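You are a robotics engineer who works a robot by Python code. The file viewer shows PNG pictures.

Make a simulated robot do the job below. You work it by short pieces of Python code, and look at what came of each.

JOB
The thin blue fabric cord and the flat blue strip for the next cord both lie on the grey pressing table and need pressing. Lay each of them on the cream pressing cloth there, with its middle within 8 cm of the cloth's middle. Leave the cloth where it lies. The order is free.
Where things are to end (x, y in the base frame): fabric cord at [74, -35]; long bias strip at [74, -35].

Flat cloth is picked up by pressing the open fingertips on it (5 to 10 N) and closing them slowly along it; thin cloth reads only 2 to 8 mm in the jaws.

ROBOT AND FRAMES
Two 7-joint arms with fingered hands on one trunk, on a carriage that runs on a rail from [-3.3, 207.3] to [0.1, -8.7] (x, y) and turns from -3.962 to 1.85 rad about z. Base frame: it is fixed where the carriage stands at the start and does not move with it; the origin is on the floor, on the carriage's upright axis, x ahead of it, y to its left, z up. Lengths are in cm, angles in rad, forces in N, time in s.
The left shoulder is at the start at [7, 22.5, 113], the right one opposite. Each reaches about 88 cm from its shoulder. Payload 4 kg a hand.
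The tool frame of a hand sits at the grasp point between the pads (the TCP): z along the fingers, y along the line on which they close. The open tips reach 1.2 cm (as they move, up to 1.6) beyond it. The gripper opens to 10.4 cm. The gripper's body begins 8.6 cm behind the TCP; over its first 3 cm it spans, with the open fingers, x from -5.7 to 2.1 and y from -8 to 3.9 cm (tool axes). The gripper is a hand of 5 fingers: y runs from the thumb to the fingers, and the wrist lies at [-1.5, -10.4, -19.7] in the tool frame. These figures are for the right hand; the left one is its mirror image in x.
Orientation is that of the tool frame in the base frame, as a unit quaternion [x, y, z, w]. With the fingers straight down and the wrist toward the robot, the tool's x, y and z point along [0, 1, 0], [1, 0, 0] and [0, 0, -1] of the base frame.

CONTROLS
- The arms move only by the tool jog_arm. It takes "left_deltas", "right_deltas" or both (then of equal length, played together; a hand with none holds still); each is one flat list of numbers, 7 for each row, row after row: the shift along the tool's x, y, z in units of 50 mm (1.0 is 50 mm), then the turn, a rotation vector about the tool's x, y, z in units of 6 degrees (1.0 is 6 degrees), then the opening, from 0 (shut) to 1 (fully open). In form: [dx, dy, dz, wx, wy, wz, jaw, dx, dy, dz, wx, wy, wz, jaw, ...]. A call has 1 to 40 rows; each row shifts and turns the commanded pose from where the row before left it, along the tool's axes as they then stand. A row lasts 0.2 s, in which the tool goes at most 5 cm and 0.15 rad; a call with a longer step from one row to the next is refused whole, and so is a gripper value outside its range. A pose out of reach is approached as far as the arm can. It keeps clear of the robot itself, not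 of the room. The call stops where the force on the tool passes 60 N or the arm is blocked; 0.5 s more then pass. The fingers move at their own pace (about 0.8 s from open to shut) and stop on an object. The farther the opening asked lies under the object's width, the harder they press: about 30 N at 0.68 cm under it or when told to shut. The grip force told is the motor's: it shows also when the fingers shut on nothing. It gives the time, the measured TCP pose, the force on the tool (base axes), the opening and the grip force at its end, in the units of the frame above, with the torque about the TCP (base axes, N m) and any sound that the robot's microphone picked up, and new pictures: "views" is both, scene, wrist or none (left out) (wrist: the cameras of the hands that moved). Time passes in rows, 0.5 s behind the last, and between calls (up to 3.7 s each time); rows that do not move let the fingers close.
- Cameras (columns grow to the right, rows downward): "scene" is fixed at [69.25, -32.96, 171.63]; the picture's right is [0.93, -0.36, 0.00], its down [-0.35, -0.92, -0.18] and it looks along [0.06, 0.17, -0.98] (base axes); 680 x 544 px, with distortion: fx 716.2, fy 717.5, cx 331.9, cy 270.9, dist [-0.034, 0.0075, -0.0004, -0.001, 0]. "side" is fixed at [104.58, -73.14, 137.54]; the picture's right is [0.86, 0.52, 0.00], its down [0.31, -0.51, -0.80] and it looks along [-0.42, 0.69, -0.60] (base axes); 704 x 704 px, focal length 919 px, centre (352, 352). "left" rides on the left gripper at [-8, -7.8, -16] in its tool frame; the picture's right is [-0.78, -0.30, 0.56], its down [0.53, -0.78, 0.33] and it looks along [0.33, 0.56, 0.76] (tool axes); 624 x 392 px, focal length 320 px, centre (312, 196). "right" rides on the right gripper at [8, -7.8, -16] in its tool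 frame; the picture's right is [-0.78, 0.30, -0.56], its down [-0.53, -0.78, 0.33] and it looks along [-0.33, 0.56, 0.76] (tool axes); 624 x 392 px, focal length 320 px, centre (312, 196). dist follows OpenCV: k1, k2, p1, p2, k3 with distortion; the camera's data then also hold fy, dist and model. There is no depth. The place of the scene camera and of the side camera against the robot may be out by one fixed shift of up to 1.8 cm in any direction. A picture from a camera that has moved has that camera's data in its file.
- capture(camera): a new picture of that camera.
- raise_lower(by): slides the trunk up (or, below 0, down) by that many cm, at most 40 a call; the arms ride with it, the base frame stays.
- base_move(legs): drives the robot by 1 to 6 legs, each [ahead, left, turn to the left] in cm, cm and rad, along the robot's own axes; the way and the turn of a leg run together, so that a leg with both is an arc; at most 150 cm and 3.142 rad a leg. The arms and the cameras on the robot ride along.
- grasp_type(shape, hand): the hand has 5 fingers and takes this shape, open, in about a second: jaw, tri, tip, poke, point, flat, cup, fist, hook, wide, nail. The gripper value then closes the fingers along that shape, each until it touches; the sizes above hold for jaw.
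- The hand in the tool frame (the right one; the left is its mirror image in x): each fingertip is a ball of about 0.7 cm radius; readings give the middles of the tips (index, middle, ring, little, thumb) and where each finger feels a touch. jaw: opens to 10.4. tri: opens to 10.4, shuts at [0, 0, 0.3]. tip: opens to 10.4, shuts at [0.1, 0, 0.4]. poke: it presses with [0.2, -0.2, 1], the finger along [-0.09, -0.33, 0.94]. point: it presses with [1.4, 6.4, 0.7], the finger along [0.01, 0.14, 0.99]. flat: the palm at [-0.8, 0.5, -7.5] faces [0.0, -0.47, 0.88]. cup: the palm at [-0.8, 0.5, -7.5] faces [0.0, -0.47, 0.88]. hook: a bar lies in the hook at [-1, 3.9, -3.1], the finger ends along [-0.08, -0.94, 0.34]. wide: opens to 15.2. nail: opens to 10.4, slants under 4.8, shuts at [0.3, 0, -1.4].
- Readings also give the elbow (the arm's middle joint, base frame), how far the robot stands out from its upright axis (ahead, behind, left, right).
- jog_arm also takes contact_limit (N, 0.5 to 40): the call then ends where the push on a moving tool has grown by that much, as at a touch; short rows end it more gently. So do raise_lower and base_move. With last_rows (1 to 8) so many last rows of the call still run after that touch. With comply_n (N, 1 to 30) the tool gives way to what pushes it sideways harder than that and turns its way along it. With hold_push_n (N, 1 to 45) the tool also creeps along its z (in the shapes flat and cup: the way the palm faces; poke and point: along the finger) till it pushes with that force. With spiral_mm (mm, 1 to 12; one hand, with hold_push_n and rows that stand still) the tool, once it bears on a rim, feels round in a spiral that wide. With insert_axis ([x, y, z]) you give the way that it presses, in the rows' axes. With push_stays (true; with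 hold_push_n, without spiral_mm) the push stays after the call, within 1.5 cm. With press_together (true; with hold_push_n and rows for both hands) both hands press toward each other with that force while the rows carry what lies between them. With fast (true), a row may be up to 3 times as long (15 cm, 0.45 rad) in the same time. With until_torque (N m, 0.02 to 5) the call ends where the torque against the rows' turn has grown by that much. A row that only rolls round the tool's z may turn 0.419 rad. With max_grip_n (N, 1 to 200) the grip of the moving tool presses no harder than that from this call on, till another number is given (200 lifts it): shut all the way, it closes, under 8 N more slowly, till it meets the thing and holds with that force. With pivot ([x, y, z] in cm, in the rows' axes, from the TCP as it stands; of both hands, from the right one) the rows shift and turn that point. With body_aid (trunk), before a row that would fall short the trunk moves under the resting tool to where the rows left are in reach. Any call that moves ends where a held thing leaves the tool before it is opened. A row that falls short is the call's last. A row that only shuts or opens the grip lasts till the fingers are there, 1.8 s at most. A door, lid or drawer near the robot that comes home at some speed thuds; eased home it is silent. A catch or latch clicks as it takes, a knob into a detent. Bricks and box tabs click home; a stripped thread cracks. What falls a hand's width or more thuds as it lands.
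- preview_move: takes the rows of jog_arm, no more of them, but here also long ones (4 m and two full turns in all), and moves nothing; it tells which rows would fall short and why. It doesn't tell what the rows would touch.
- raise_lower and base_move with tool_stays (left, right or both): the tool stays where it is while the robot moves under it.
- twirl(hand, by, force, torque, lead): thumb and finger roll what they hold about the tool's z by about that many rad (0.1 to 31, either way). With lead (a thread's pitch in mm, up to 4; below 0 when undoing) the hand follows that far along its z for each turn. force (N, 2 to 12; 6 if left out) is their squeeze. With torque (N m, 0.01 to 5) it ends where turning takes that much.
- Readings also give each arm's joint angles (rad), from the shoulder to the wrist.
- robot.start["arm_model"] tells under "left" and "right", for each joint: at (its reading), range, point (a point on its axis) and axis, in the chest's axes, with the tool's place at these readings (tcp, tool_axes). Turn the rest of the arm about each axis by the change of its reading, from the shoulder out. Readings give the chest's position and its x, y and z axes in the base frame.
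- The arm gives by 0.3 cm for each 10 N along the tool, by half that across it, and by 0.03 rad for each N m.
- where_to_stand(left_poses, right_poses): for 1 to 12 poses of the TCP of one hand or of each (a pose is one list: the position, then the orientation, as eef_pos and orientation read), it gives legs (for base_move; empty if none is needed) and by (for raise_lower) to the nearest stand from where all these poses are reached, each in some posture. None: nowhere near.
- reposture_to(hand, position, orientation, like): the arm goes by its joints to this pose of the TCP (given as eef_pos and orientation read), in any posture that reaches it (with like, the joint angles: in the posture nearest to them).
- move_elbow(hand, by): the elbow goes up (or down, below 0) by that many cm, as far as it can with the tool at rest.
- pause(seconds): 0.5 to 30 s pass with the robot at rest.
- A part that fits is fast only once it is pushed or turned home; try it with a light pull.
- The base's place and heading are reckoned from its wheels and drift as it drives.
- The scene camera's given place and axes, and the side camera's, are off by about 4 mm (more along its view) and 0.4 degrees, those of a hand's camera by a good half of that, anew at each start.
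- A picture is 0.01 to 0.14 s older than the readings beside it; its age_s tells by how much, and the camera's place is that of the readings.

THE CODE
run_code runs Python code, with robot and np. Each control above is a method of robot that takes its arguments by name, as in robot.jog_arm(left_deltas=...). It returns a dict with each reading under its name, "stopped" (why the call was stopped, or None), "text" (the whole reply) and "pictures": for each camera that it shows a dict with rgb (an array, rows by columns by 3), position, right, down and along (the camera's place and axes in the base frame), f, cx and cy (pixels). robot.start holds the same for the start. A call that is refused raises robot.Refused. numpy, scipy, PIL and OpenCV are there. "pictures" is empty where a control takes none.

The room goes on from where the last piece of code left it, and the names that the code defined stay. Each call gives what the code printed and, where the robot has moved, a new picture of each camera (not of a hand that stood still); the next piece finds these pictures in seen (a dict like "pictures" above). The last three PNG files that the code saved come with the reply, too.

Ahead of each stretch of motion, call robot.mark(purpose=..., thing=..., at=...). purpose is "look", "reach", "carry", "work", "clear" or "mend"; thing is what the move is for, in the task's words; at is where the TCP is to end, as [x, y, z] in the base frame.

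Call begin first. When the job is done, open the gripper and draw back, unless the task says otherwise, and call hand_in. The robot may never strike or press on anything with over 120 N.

Request:
begin()

```text
The code runs in /workdir/runs/start0.
time: 0.0
left_eef_pos: [63.45, -1.61, 99.55]
left_orientation: [0.707, 0.707, 0.0, 0.0]
left_wrist_force: [0.6, -0.1, -1.0]
left_ft_torque: [0.0, 0.0, 0.01]
left_width: 10.37
left_grip_force: 0.1
left_shape: jaw
left_fingertips: [[-0.65, 5.8, 0.31], [1.15, 5.89, 0.45], [2.86, 5.97, 0.04], [4.3, 5.71, -1.9], [0.04, -5.92, 0.18]]
left_joint angles: [1.625, 0.251, -1.459, 1.468, -2.136, 1.47, -1.929]
left_elbow: [40.68, 29.12, 115.01]
right_eef_pos: [43.08, -38.94, 100.72]
right_orientation: [0.707, 0.707, 0.0, 0.0]
right_wrist_force: [-0.5, 0.2, 0.0]
right_ft_torque: [-0.01, -0.01, -0.01]
right_width: 10.35
right_grip_force: 0.1
right_shape: jaw
right_fingertips: [[0.66, 5.84, 0.29], [-1.08, 5.9, 0.4], [-2.82, 5.87, -0.05], [-4.23, 5.68, -1.92], [0.05, -5.86, 0.21]]
right_joint angles: [0.658, 1.777, -0.492, 2.248, -1.712, 1.07, -2.48]
right_elbow: [4.83, -55.96, 118.95]
trunk travel left (down, up): [-62.5, 31.5]
robot x, y, heading: [-0.28, 0.2, 0.002]
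stands out: [71.1, 22.8, 229.5, 63.3]
chest position: [0.02, 0.07, 112.92]
chest axes: [[1.0, 0.0, 0.0], [0.0, 1.0, 0.0], [0.0, 0.0, 1.0]]
at 0 s; pictures: scene, right, left, side
```

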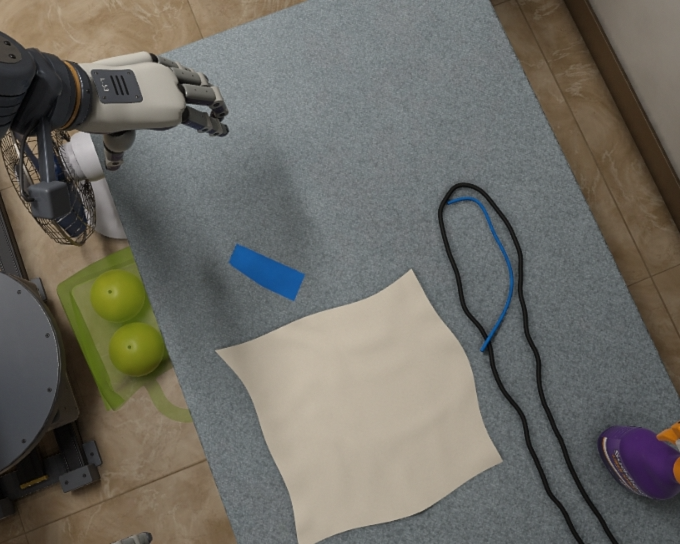

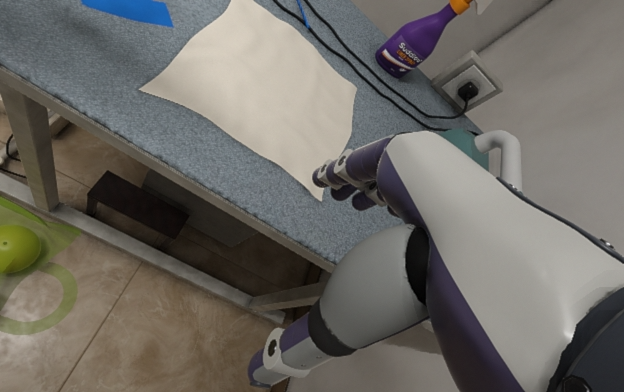

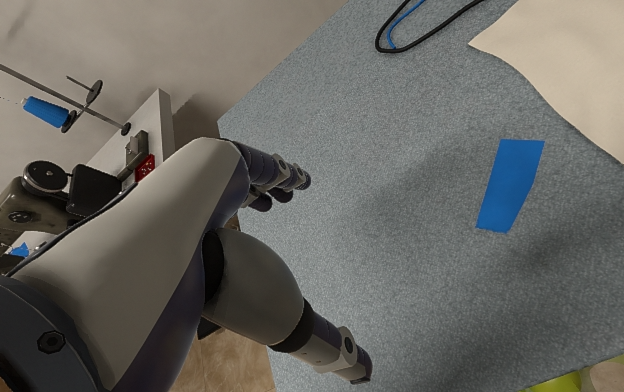

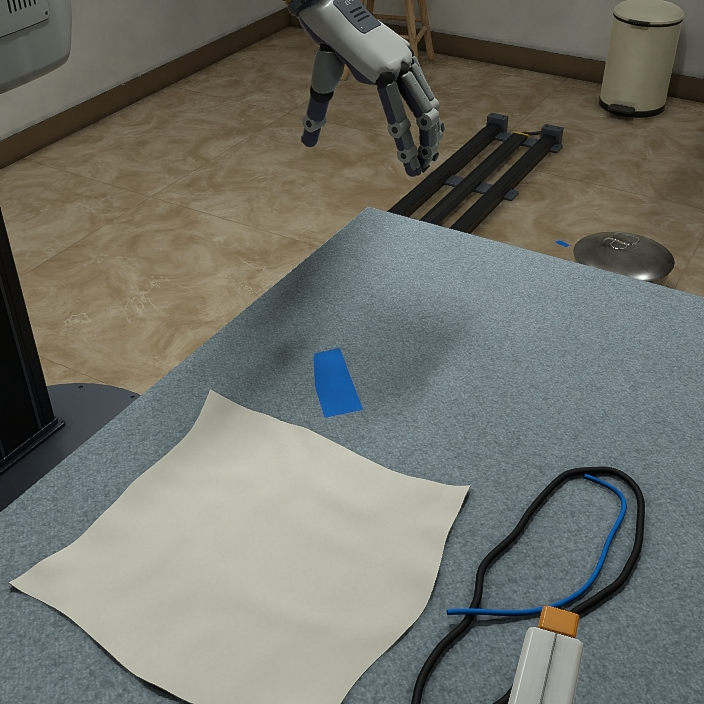

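```python
import cv2, os
from PIL import Image
print(robot.start.keys())
P=robot.start['pictures']
for k,v in P.items():
    print(k,{a:(b if a!='rgb' else b.shape) for a,b in v.items()})
print(robot.start['arm_model'])
def crop(im,box,s,name):
    x0,y0,x1,y1=box
    c=cv2.resize(im[y0:y1,x0:x1],None,fx=s,fy=s,interpolation=cv2.INTER_CUBIC)
    Image.fromarray(c).save(name)
crop(P['scene']['rgb'],(400,160,580,380),5,'a.png')
crop(P['side']['rgb'],(420,440,680,680),4,'b.png')
crop(P['left']['rgb'],(340,0,620,260),4,'c.png')
```

```text
dict_keys(['stopped', 'text', 'time', 'left_eef_pos', 'left_orientation', 'left_wrist_force', 'left_ft_torque', 'left_width', 'left_grip_force', 'left_shape', 'left_fingertips', 'left_joint angles', 'left_elbow', 'right_eef_pos', 'right_orientation', 'right_wrist_force', 'right_ft_torque', 'right_width', 'right_grip_force', 'right_shape', 'right_fingertips', 'right_joint angles', 'right_elbow', 'trunk travel left (down, up)', 'robot x, y, heading', 'stands out', 'chest position', 'chest axes', 'pictures', 'arm_model'])
scene {'position': array([ 69.25, -32.96, 171.63]), 'right': array([ 0.9336, -0.3583,  0.    ]), 'down': array([-0.3525, -0.9185, -0.1793]), 'along': array([ 0.0642,  0.1674, -0.9838]), 'f': 716.2, 'cx': 331.9, 'cy': 270.9, 'fy': 717.5, 'dist': array([-0.034 ,  0.0075, -0.0004, -0.001 ,  0.    ]), 'model': 'radial', 'age_s': 0.077, 'rgb': (544, 680, 3)}
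right {'position': array([ 35.25, -30.92, 116.59]), 'right': array([ 0.2965, -0.7756,  0.5574]), 'down': array([-0.7774, -0.535 , -0.3309]), 'along': array([ 0.5548, -0.3351, -0.7615]), 'f': 320.0, 'cx': 312.0, 'cy': 196.0, 'age_s': 0.018, 'rgb': (392, 624, 3)}
left {'position': array([ 55.72,  -9.63, 115.38]), 'right': array([-0.2938, -0.7766, -0.5574]), 'down': array([-0.7781,  0.533 , -0.3323]), 'along': array([ 0.5551,  0.3361, -0.7608]), 'f': 320.0, 'cx': 312.0, 'cy': 196.0, 'age_s': 0.021, 'rgb': (392, 624, 3)}
side {'position': array([104.58, -73.14, 137.54]), 'right': array([0.8554, 0.518 , 0.    ]), 'down': array([ 0.3094, -0.5109, -0.802 ]), 'along': array([-0.4154,  0.686 , -0.5973]), 'f': 919.4, 'cx': 352.0, 'cy': 352.0, 'age_s': 0.084, 'rgb': (704, 704, 3)}
{'left': {'at': [1.6249, 0.25185, -1.45892, 1.46852, -2.13593, 1.47027, -1.92859], 'range': [[-1.15192, 2.96706], [-0.40143, 2.56563], [-2.56563, 2.56563], [0.03491, 2.51327], [-2.86234, 2.86234], [-2.00713, 2.00713], [-3.00197, 3.00197]], 'point': [[7.0, 15.5, 0.0], [7.0, 22.5, 0.0], [16.86, 25.04, 0.53], [40.36, 29.05, 2.03], [45.7, 20.19, 3.43], [53.07, -0.08, 6.25], [56.38, -0.08, 1.86]], 'axis': [[0.0, -1.0, 0.0], [-0.0541, 0.0, 0.9985], [-0.967, -0.2492, -0.0524], [0.0815, -0.108, -0.9908], [-0.3387, 0.9319, -0.1295], [0.7479, 0.3502, 0.5639], [-0.602, -0.0001, 0.7985]], 'slides': [False, False, False, False, False, False, False], 'tcp': [63.52, -1.58, -13.47], 'tool_axes': [[0.0, 1.0, 0.0001], [1.0, 0.0, 0.0002], [0.0002, 0.0001, -1.0]]}, 'right': {'at': [0.65834, 1.77692, -0.49166, 2.24868, -1.71164, 1.07058, -2.48064], 'range': [[-1.15192, 2.96706], [-0.40143, 2.56563], [-2.56563, 2.56563], [0.03491, 2.51327], [-2.86234, 2.86234], [-2.00713, 2.00713], [-3.00197, 3.00197]], 'point': [[7.0, -15.5,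 0.0], [7.0, -22.5, 0.0], [5.72, -32.49, 1.65], [4.7, -55.97, 5.85], [14.35, -52.1, 6.67], [32.67, -40.39, 7.41], [35.98, -40.38, 3.02]], 'axis': [[0.0, -1.0, 0.0], [-0.791, 0.0, -0.6119], [-0.1253, -0.9788, 0.1619], [-0.1546, 0.1805, 0.9713], [0.8419, 0.5386, 0.0339], [-0.4902, 0.7895, -0.3693], [0.6018, 0.0001, -0.7987]], 'slides': [False, False, False, False, False, False, False], 'tcp': [43.12, -38.88, -12.32], 'tool_axes': [[0.0, 1.0, 0.0002], [1.0, 0.0, -0.0001], [-0.0001, 0.0002, -1.0]]}}
at 0 s; pictures: a.png, b.png, c.png
```

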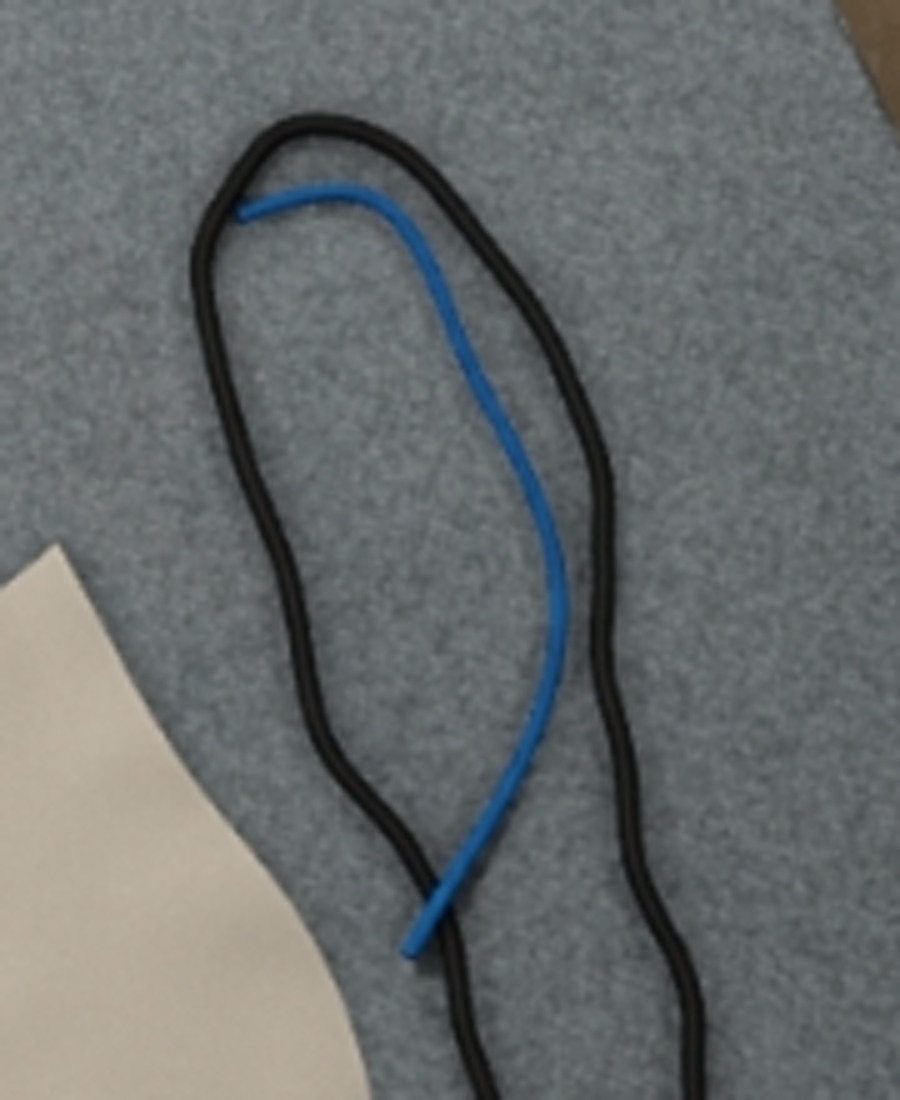

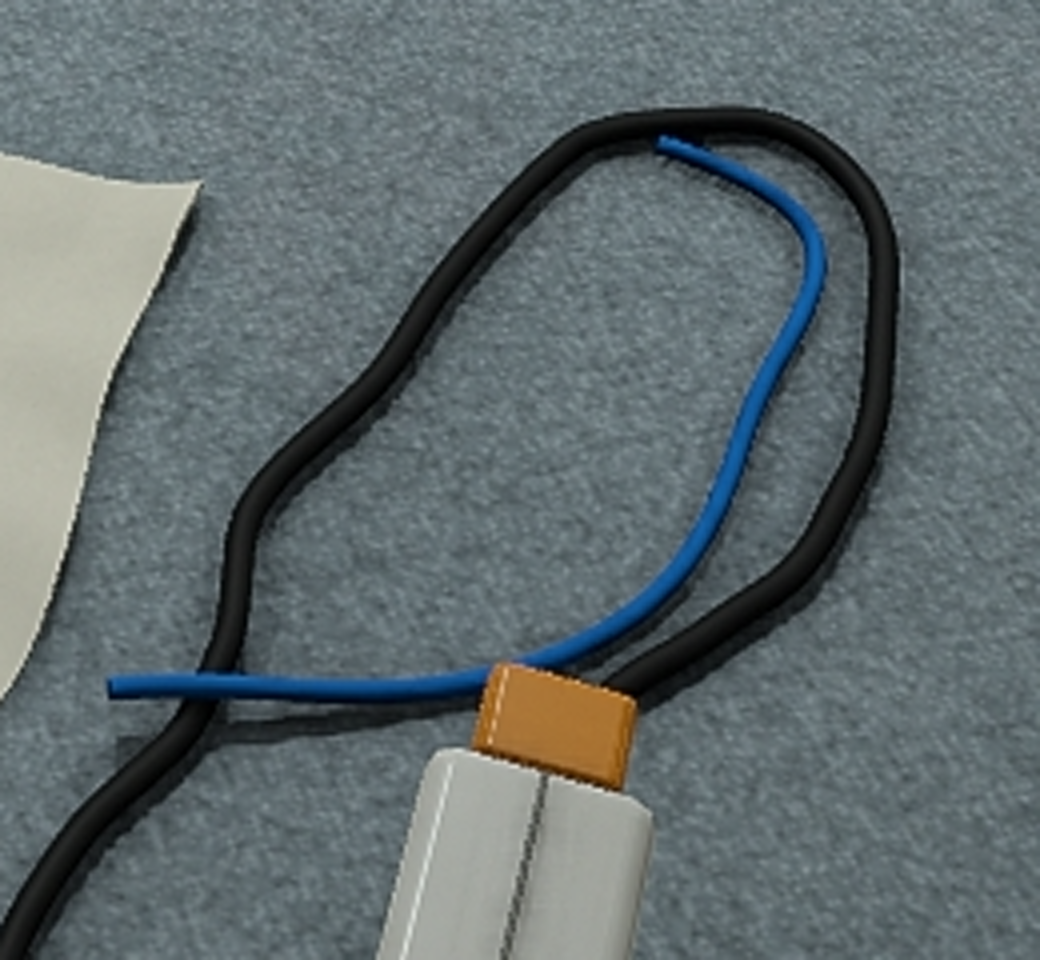

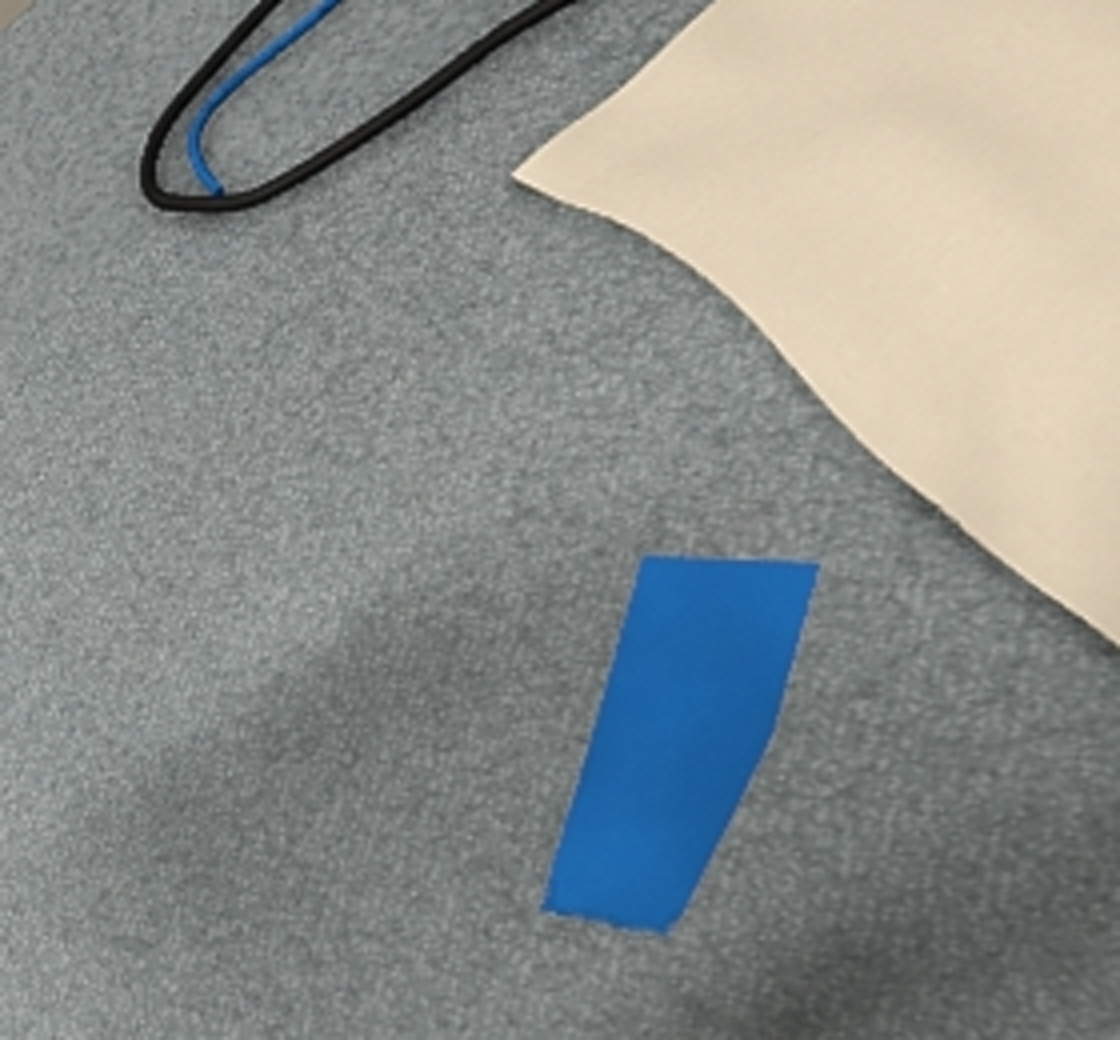

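```python
def ray(c,uv):
    u,v=uv
    fx=c['f']; fy=c.get('fy',fx)
    if 'dist' in c:
        K=np.array([[fx,0,c['cx']],[0,fy,c['cy']],[0,0,1]])
        x,y=cv2.undistortPoints(np.array([[[u,v]]],float),K,np.array(c['dist'],float))[0,0]
    else:
        x=(u-c['cx'])/fx; y=(v-c['cy'])/fy
    d=x*np.array(c['right'])+y*np.array(c['down'])+np.array(c['along'])
    return np.array(c['position'],float),d/np.linalg.norm(d)
def proj(c,p):
    q=np.array(p,float)-c['position']
    x,y,z=q@c['right'],q@c['down'],q@c['along']
    fx=c['f']; fy=c.get('fy',fx)
    if 'dist' in c:
        K=np.array([[fx,0,c['cx']],[0,fy,c['cy']],[0,0,1]])
        return cv2.projectPoints(np.array([[x,y,z]]),np.zeros(3),np.zeros(3),K,np.array(c['dist'],float))[0][0,0]
    return np.array([c['cx']+fx*x/z,c['cy']+fy*y/z])
def tri(obs):
    A=np.zeros((3,3));b=np.zeros(3);R=[]
    for c,uv in obs:
        o,d=ray(c,uv);M=np.eye(3)-np.outer(d,d);A+=M;b+=M@o;R.append((o,M))
    p=np.linalg.solve(A,b)
    return p.round(2),[round(float(np.linalg.norm(M@(p-o))),2) for o,M in R]
def onz(c,uv,z):
    o,d=ray(c,uv);return o+d*(z-o[2])/d[2]
S,D,L,Rr=P['scene'],P['side'],P['left'],P['right']
pts={
'strip_far_cloth':[(S,(294.5,300.5)),(D,(325,417)),(L,(544.5,141)),(Rr,(173,27))],
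'strip_far_away':[(S,(304.5,274)),(D,(363,409)),(L,(500.5,139))],
'strip_near_away':[(S,(237,244.5)),(D,(339.5,348)),(L,(475.5,227.3))],
'strip_near_cloth':[(S,(228.5,262.5)),(D,(314,353)),(L,(507,233))],
'cloth_c1':[(S,(411.5,269)),(D,(470.5,486)),(L,(468,44))],
'cloth_c2':[(S,(215.5,350.5)),(D,(210.5,389.5)),(Rr,(139,90))],
'cloth_c3':[(S,(299,546)),(D,(9,582)),(Rr,(322,201))],
'cloth_c4':[(S,(502.5,461)),(Rr,(357,89))],
'cord_top':[(S,(447.7,202.6)),(D,(584.5,475.5)),(L,(395,47.5))],
'cord_end':[(S,(481.5,351)),(D,(447,611.5)),(Rr,(308,30))],
}
for k,o in pts.items():
    print(k,tri(o),'| SD',tri(o[:2]))
crop(P['right']['rgb'],(60,0,420,210),3,'a.png')
crop(P['scene']['rgb'],(200,220,340,330),7,'b.png')
crop(P['side']['rgb'],(290,330,390,430),8,'c.png')
```

```text
strip_far_cloth (array([ 69.49, -19.41,  82.52]), [0.27, 0.32, 0.44, 0.18]) | SD (array([ 69.31, -19.63,  82.42]), [0.02, 0.02])
strip_far_away (array([ 71.89, -16.8 ,  82.59]), [0.25, 0.23, 0.47]) | SD (array([ 71.7 , -16.91,  82.45]), [0.01, 0.01])
strip_near_away (array([ 65.24, -10.21,  82.89]), [0.28, 0.22, 0.49]) | SD (array([ 65.04, -10.32,  82.76]), [0.03, 0.03])
strip_near_cloth (array([ 63.47, -12.07,  82.78]), [0.25, 0.28, 0.51]) | SD (array([ 63.21, -12.12,  82.58]), [0.02, 0.02])
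cloth_c1 (array([ 84.67, -20.95,  82.68]), [0.28, 0.1, 0.37]) | SD (array([ 84.58, -21.17,  82.77]), [0.07, 0.07])
cloth_c2 (array([ 58.11, -21.97,  82.85]), [0.09, 0.26, 0.32]) | SD (array([ 57.96, -22.01,  82.55]), [0.04, 0.04])
cloth_c3 (array([ 59.69, -47.61,  82.89]), [0.32, 0.54, 0.38]) | SD (array([ 59.31, -47.65,  82.26]), [0.32, 0.32])
cloth_c4 (array([ 86.02, -46.84,  82.65]), [0.19, 0.19]) | SD (array([ 86.02, -46.84,  82.65]), [0.19, 0.19])
cord_top (array([ 92.29, -14.69,  82.53]), [0.14, 0.04, 0.18]) | SD (array([ 92.25, -14.78,  82.52]), [0.05, 0.05])
cord_end (array([ 88.72, -33.76,  83.11]), [0.13, 0.04, 0.16]) | SD (array([ 88.71, -33.85,  83.14]), [0.05, 0.05])
at 0 s; pictures: a.png, b.png, c.png
```

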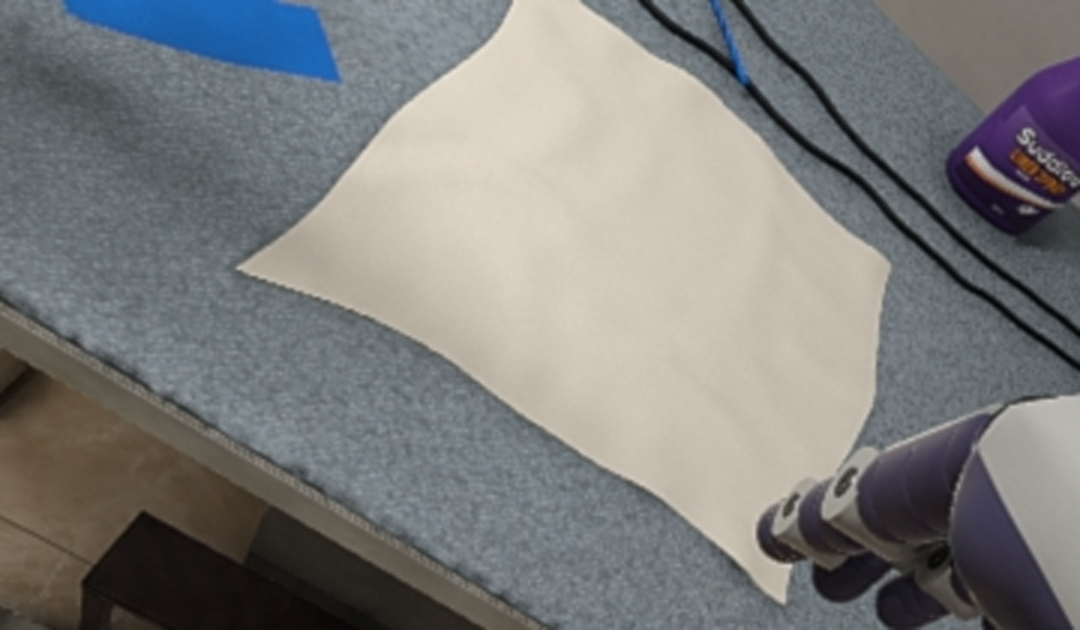

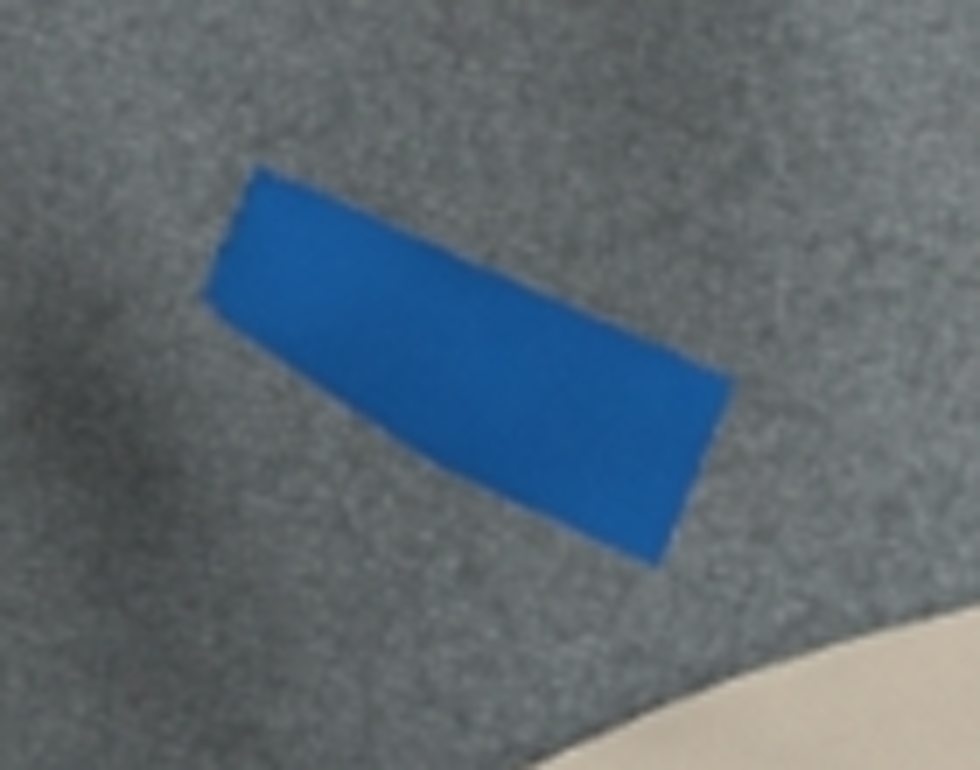

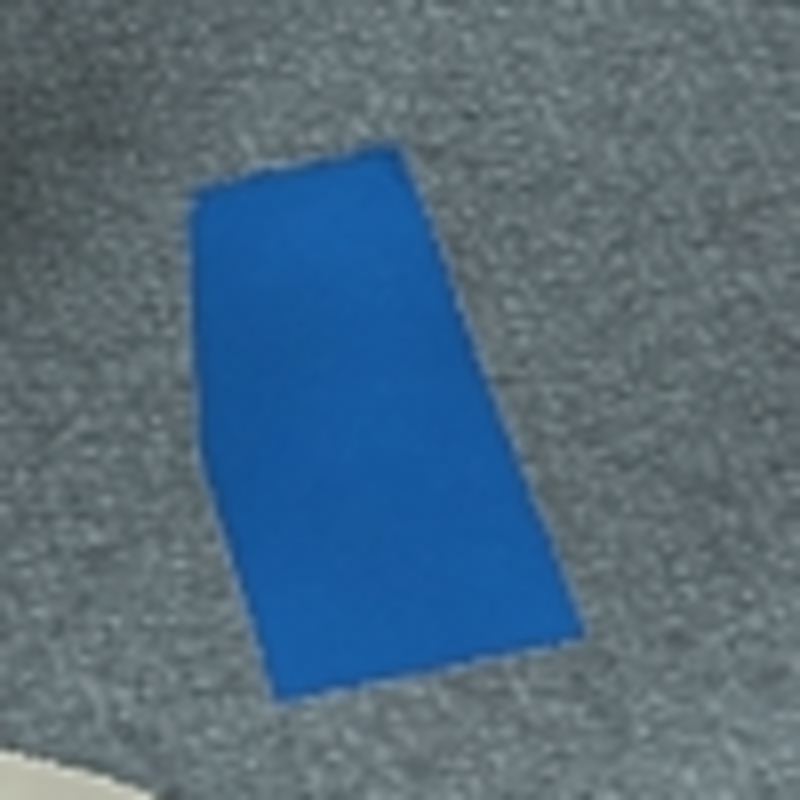

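```python
def ortho(c,z,x0,x1,y0,y1,s):
    # image: up=+x, left=+y
    xs=np.arange(x1,x0,-1/s); ys=np.arange(y1,y0,-1/s)
    X,Y=np.meshgrid(xs,ys,indexing='ij')
    q=np.stack([X,Y,np.full_like(X,z)],-1)-c['position']
    x=q@c['right'];y=q@c['down'];w=q@c['along']
    x=x/w;y=y/w
    if 'dist' in c:
        k1,k2,p1,p2,k3=c['dist'];r2=x*x+y*y;f=1+k1*r2+k2*r2*r2
        x,y=x*f+2*p1*x*y+p2*(r2+2*x*x),y*f+p1*(r2+2*y*y)+2*p2*x*y
    u=(c['cx']+c['f']*x).astype(np.float32);v=(c['cy']+c.get('fy',c['f'])*y).astype(np.float32)
    u[w<0]=-10
    im=cv2.remap(c['rgb'],u,v,cv2.INTER_CUBIC)
    return im
def grid(im,x0,x1,y0,y1,s,step=5):
    im=im.copy()
    for x in range(int(np.ceil(x0/step))*step,int(x1)+1,step):
        r=int((x1-x)*s);cv2.line(im,(0,r),(im.shape[1],r),(255,255,0),1);cv2.putText(im,str(x),(2,r-2),0,0.45,(255,0,0),1)
    for y in range(int(np.ceil(y0/step))*step,int(y1)+1,step):
        cc=int((y1-y)*s);cv2.line(im,(cc,0),(cc,im.shape[0]),(255,255,0),1);cv2.putText(im,str(y),(cc+2,12),0,0.45,(255,0,0),1)
    return im
B=(45,115,-70,15,12)
Image.fromarray(grid(ortho(S,82.5,*B),*B)).save('a.png')
B=(82,104,-42,-8,30)
Image.fromarray(grid(ortho(S,82.7,*B),*B,step=2)).save('b.png')
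Image.fromarray(grid(ortho(D,82.7,*B),*B,step=2)).save('c.png')
print(tri([(S,(640,458)),(Rr,(394,62))]))
```

```text
(array([101.58, -52.55,  83.29]), [0.13, 0.13])
at 0 s; pictures: a.png, b.png, c.png
```

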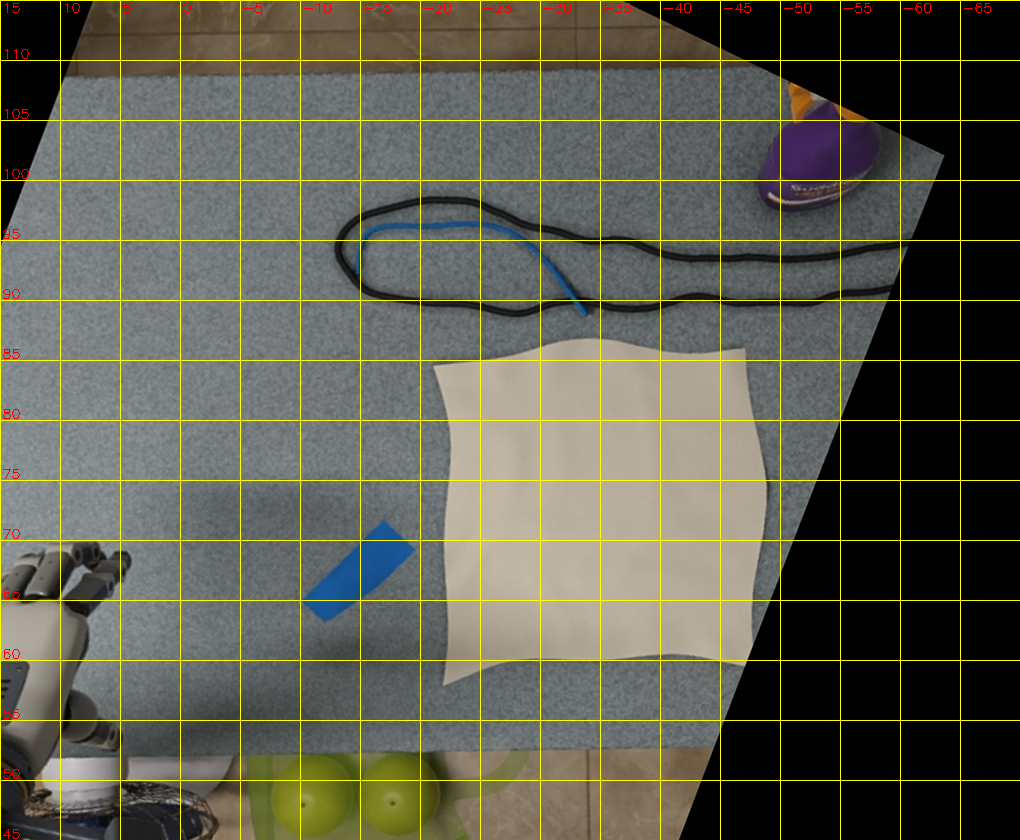

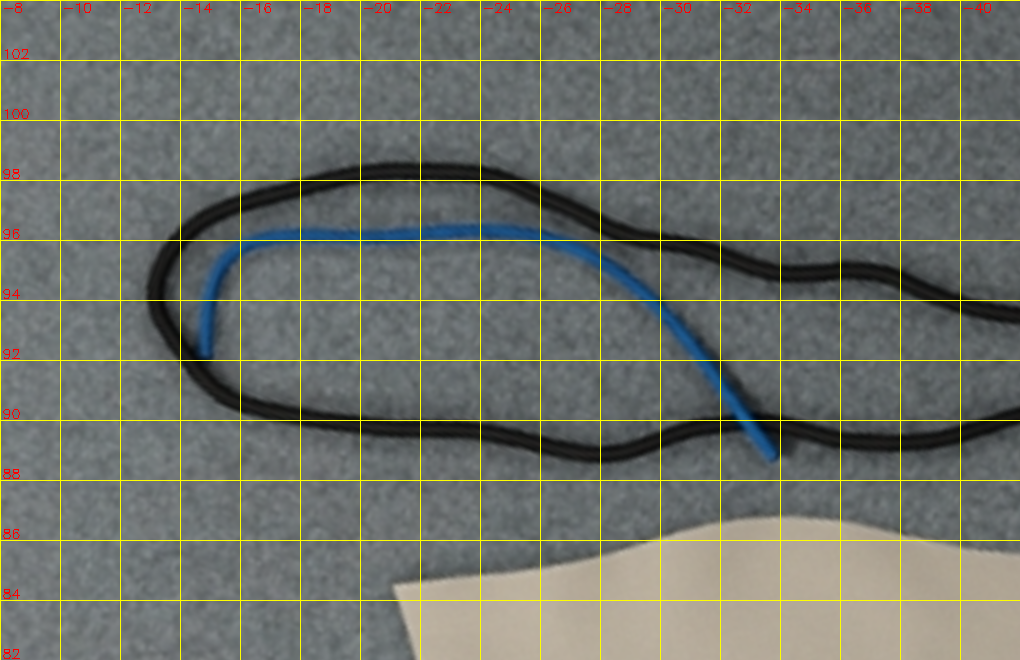

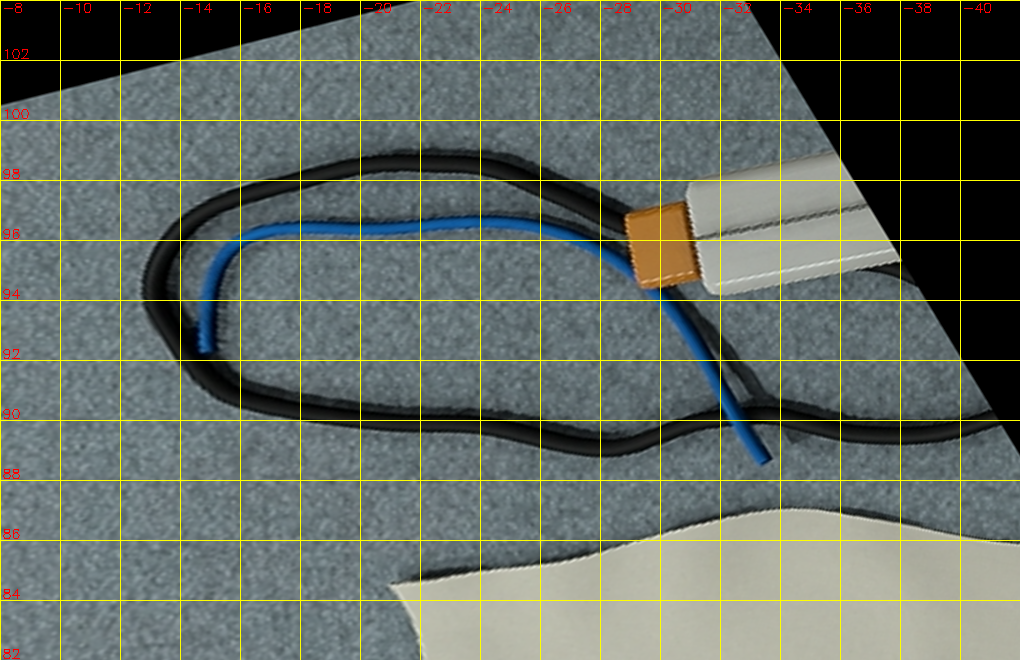

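```python
from scipy.spatial.transform import Rotation as Rot, Slerp
def ori(yaw,lean=0,pitch=0):
    # yaw: heading of tool y (deg); lean about tool y (deg, + moves the wrist toward -tool x); pitch about tool x (+ fingers point along +y)
    y=np.array([np.cos(np.radians(yaw)),np.sin(np.radians(yaw)),0]);z=np.array([0,0,-1.]);x=np.cross(y,z)
    R=Rot.from_matrix(np.stack([x,y,z],1))
    return R*Rot.from_euler('y',lean,degrees=True)*Rot.from_euler('x',-pitch,degrees=True)
def pose(p,R): return list(map(float,p))+list(map(float,R.as_quat()))
for hand in ['left','right']:
  for yaw,lean in [(-53,0),(-53,15),(-53,25),(-40,0),(-40,15),(-40,25),(-30,0),(-30,20)]:
    R=ori(yaw,lean)
    r=robot.where_to_stand(**{hand+'_poses':[pose((92.5,-31,83.3),R),pose((92.5,-31,95),R)]})
    print(hand,yaw,lean,(np.array([92.5,-31,83.3])+R.apply([1.5 if hand=='left' else -1.5,-10.4,-19.7])).round(1),r['text'].replace('\n',' | '))
crop(P['right']['rgb'],(0,0,624,392),2,'a.png')
crop(P['left']['rgb'],(0,0,624,392),2,'b.png')
```

```text
left -53 0 [ 87.4 -21.8 103. ] legs: None | by: None
left -53 15 [ 83.3 -24.9 102.7] legs: [[0.14, -8.69, 0.0], [0.0, 0.0, -1.571]] | by: 0.0
left -53 25 [ 80.7 -26.9 101.8] legs: [[0.14, -8.69, 0.0], [0.0, 0.0, -1.571]] | by: 0.0
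left -40 0 [ 85.5 -23.2 103. ] legs: None | by: None
left -40 15 [ 82.2 -27.1 102.7] legs: [[0.14, -8.69, 0.0], [0.0, 0.0, -1.571]] | by: 0.0
left -40 25 [ 80.1 -29.7 101.8] legs: [[0.14, -8.69, 0.0], [0.0, 0.0, -1.571]] | by: 0.0
left -30 0 [ 84.2 -24.5 103. ] legs: None | by: None
left -30 20 [ 80.8 -30.4 102.3] legs: [[0.14, -8.69, 0.0], [0.0, 0.0, -1.571]] | by: 0.0
right -53 0 [ 85.  -23.6 103. ] legs: None | by: None
right -53 15 [ 81.  -26.6 101.9] legs: [[0.14, -8.69, 0.0], [0.0, 0.0, 1.047]] | by: 0.0
right -53 25 [ 78.5 -28.5 100.5] legs: [[0.14, -8.69, 0.0], [0.0, 0.0, 1.047]] | by: 0.0
right -40 0 [ 83.6 -25.5 103. ] legs: [[0.14, -8.69, 0.0], [0.0, 0.0, 1.047]] | by: 0.0
right -40 15 [ 80.3 -29.3 101.9] legs: [[0.14, -8.69, 0.0], [0.0, 0.0, 1.047]] | by: 0.0
right -40 25 [ 78.3 -31.7 100.5] legs: [[0.14, -8.69, 0.0], [0.0, 0.0, 1.047]] | by: 0.0
right -30 0 [ 82.7 -27.1 103. ] legs: [[0.14, -8.69, 0.0], [0.0, 0.0, 1.047]] | by: 0.0
right -30 20 [ 79.4 -32.9 101.3] legs: [[0.14, -8.69, 0.0], [0.0, 0.0, 1.047]] | by: 0.0
at 0 s; pictures: scene, side, a.png, b.png
```

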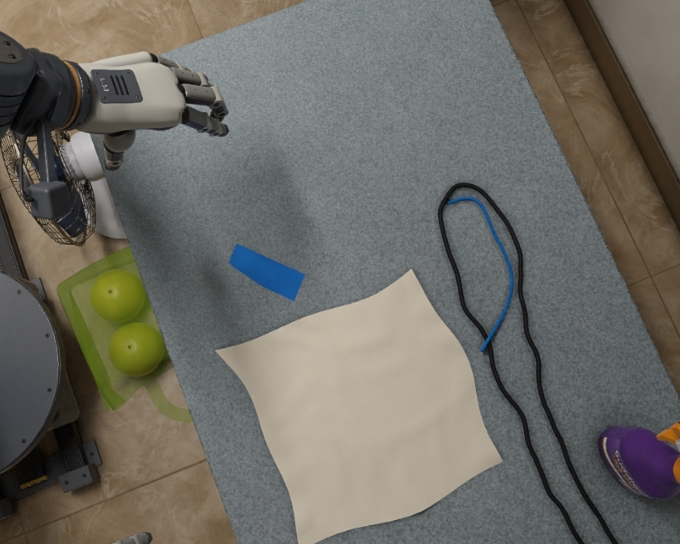

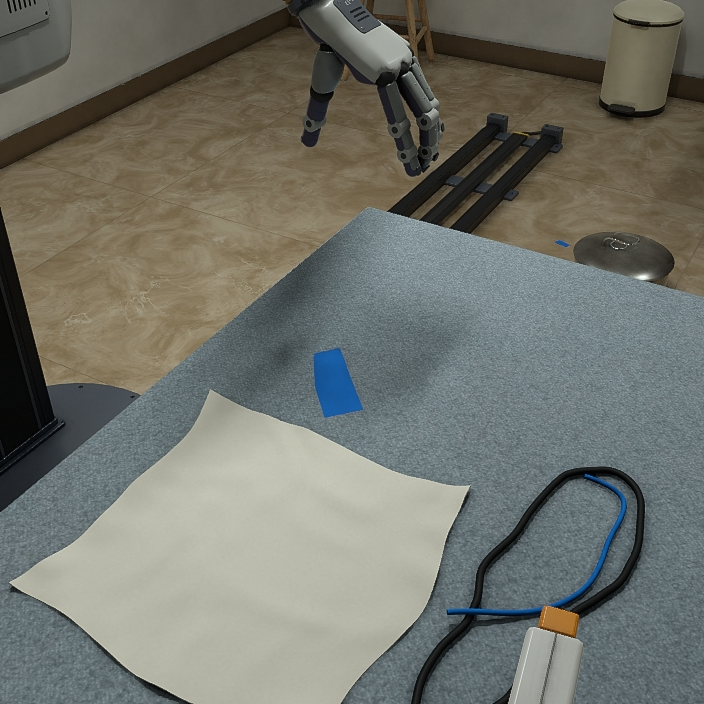

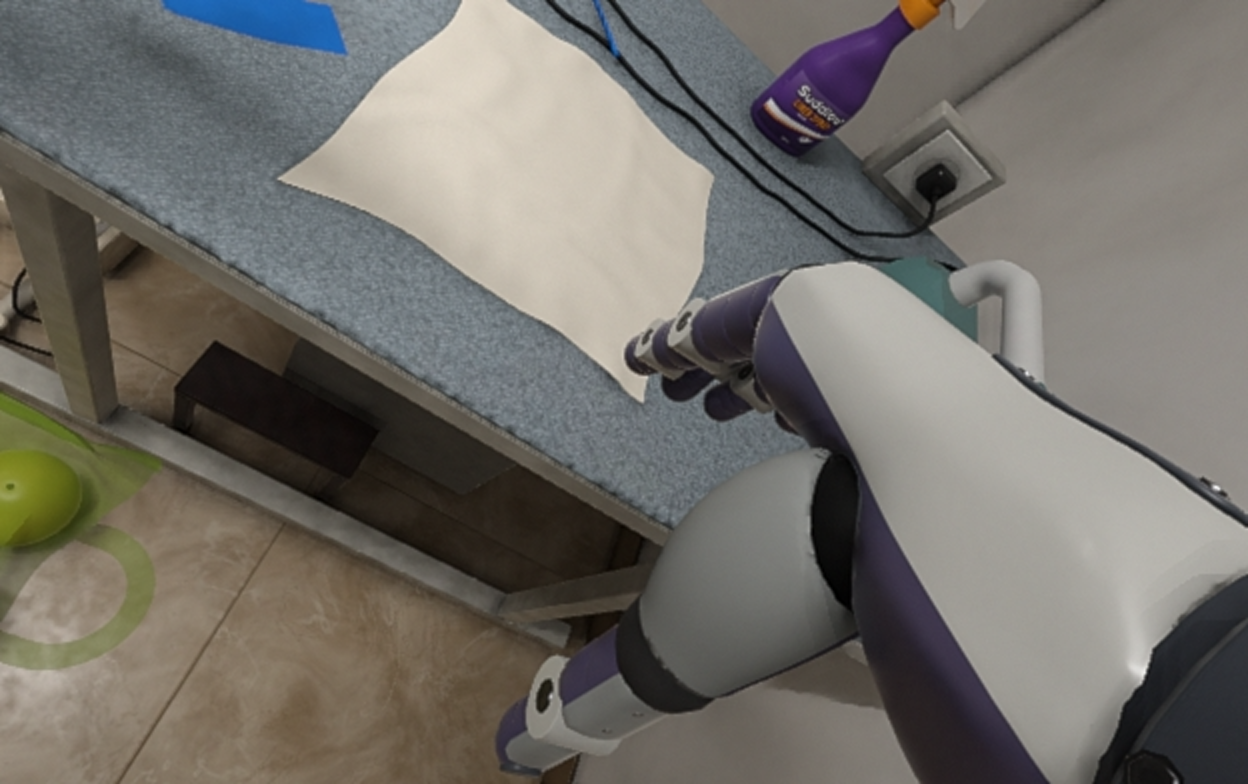

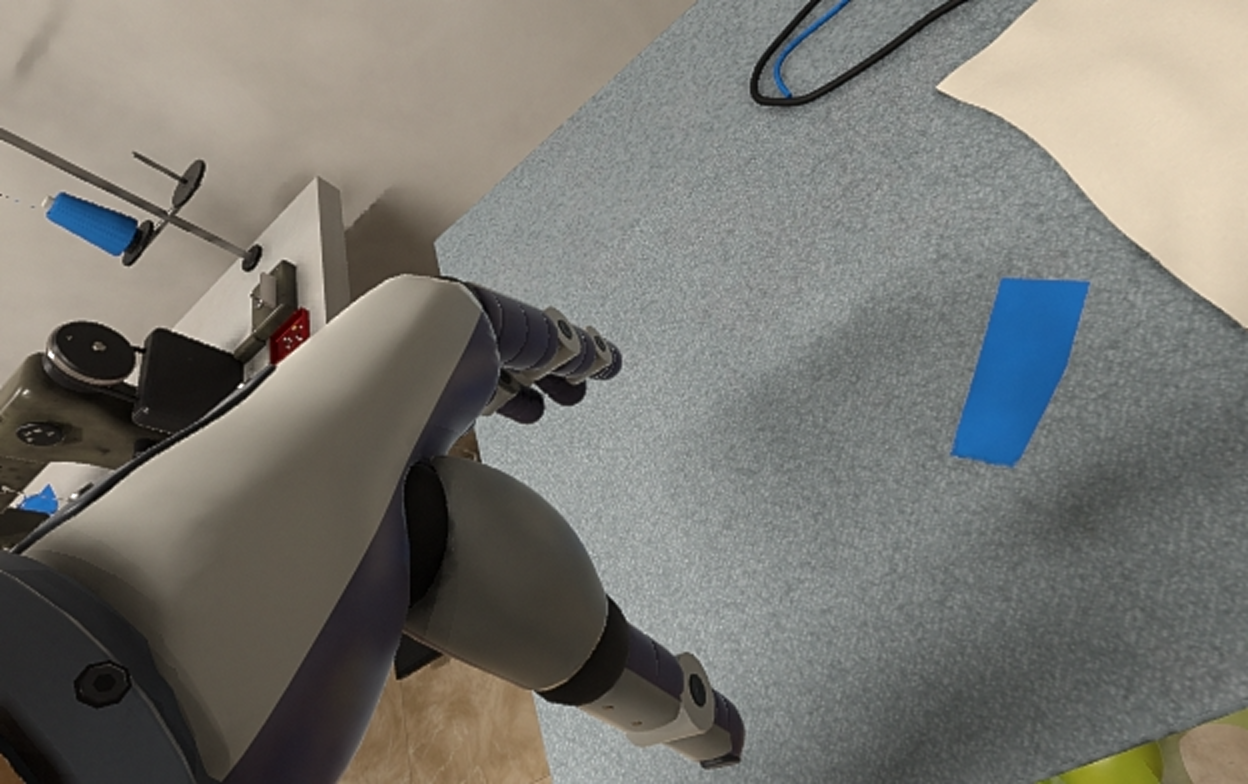

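```python
im=P['right']['rgb'].astype(float)
im=np.clip((im/255)**0.6*255,0,255).astype(np.uint8)
crop(im,(230,230,450,392),5,'a.png')
for uv in [(283,322),(287,388),(300,290),(310,270)]:
    print(uv,onz(Rr,uv,0).round(1),onz(Rr,uv,8).round(1))
for uv in [(432,85),(462,113),(467,117),(400,48)]:
    print('table far edge',uv,onz(Rr,uv,82.4).round(1))
# shift of fixed cameras
from scipy.optimize import least_squares
def shifted(c,s):
    d=dict(c);d['position']=np.array(c['position'])+s;return d
def res(s):
    out=[]
    for k,o in pts.items():
        oo=[(shifted(c,s) if (c is S or c is D) else c,uv) for c,uv in o]
        A=np.zeros((3,3));b=np.zeros(3);RR=[]
        for c,uv in oo:
            o_,d=ray(c,uv);M=np.eye(3)-np.outer(d,d);A+=M;b+=M@o_;RR.append((o_,M))
        p=np.linalg.solve(A,b)
        for o_,M in RR: out+=list(M@(p-o_))
    return np.array(out)
sol=least_squares(res,np.zeros(3));print('shift',sol.x,np.sqrt((sol.fun**2).mean()))
st=robot.start
RL=Rot.from_quat(st['left_orientation'])
tips=np.array(st['left_eef_pos'])+RL.apply(st['left_fingertips'])
for nm,c,box,s in [('b.png',S,(80,40,260,190),5),('c.png',D,(280,60,470,200),5)]:
    x0,y0,x1,y1=box
    im=cv2.resize(c['rgb'][y0:y1,x0:x1],None,fx=s,fy=s,interpolation=cv2.INTER_CUBIC)
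    for t in tips:
        for cc,col in [(c,(255,0,0)),(shifted(c,sol.x),(0,255,0))]:
            u=proj(cc,t);rad=0.7*c['f']/((t-c['position'])@c['along'])*s
            cv2.circle(im,(int((u[0]+.5-x0)*s),int((u[1]+.5-y0)*s)),int(rad),col,1)
    Image.fromarray(im).save(nm)
```

```text
(283, 322) [ 62.7 -89.7   0. ] [ 60.8 -85.7   8. ]
(287, 388) [  42.8 -100.1    0. ] [ 42.3 -95.4   8. ]
(300, 290) [ 77.  -92.3   0. ] [ 74.2 -88.1   8. ]
(310, 270) [ 87.  -93.8   0. ] [ 83.4 -89.5   8. ]
table far edge (432, 85) [108.3 -65.3  82.4]
table far edge (462, 113) [109.1 -77.1  82.4]
table far edge (467, 117) [109.5 -79.2  82.4]
table far edge (400, 48) [110.1 -53.5  82.4]
shift [ 0.66362516  0.3045393  -0.13523491] 0.07175659925795615
at 0 s; pictures: a.png, b.png, c.png
```

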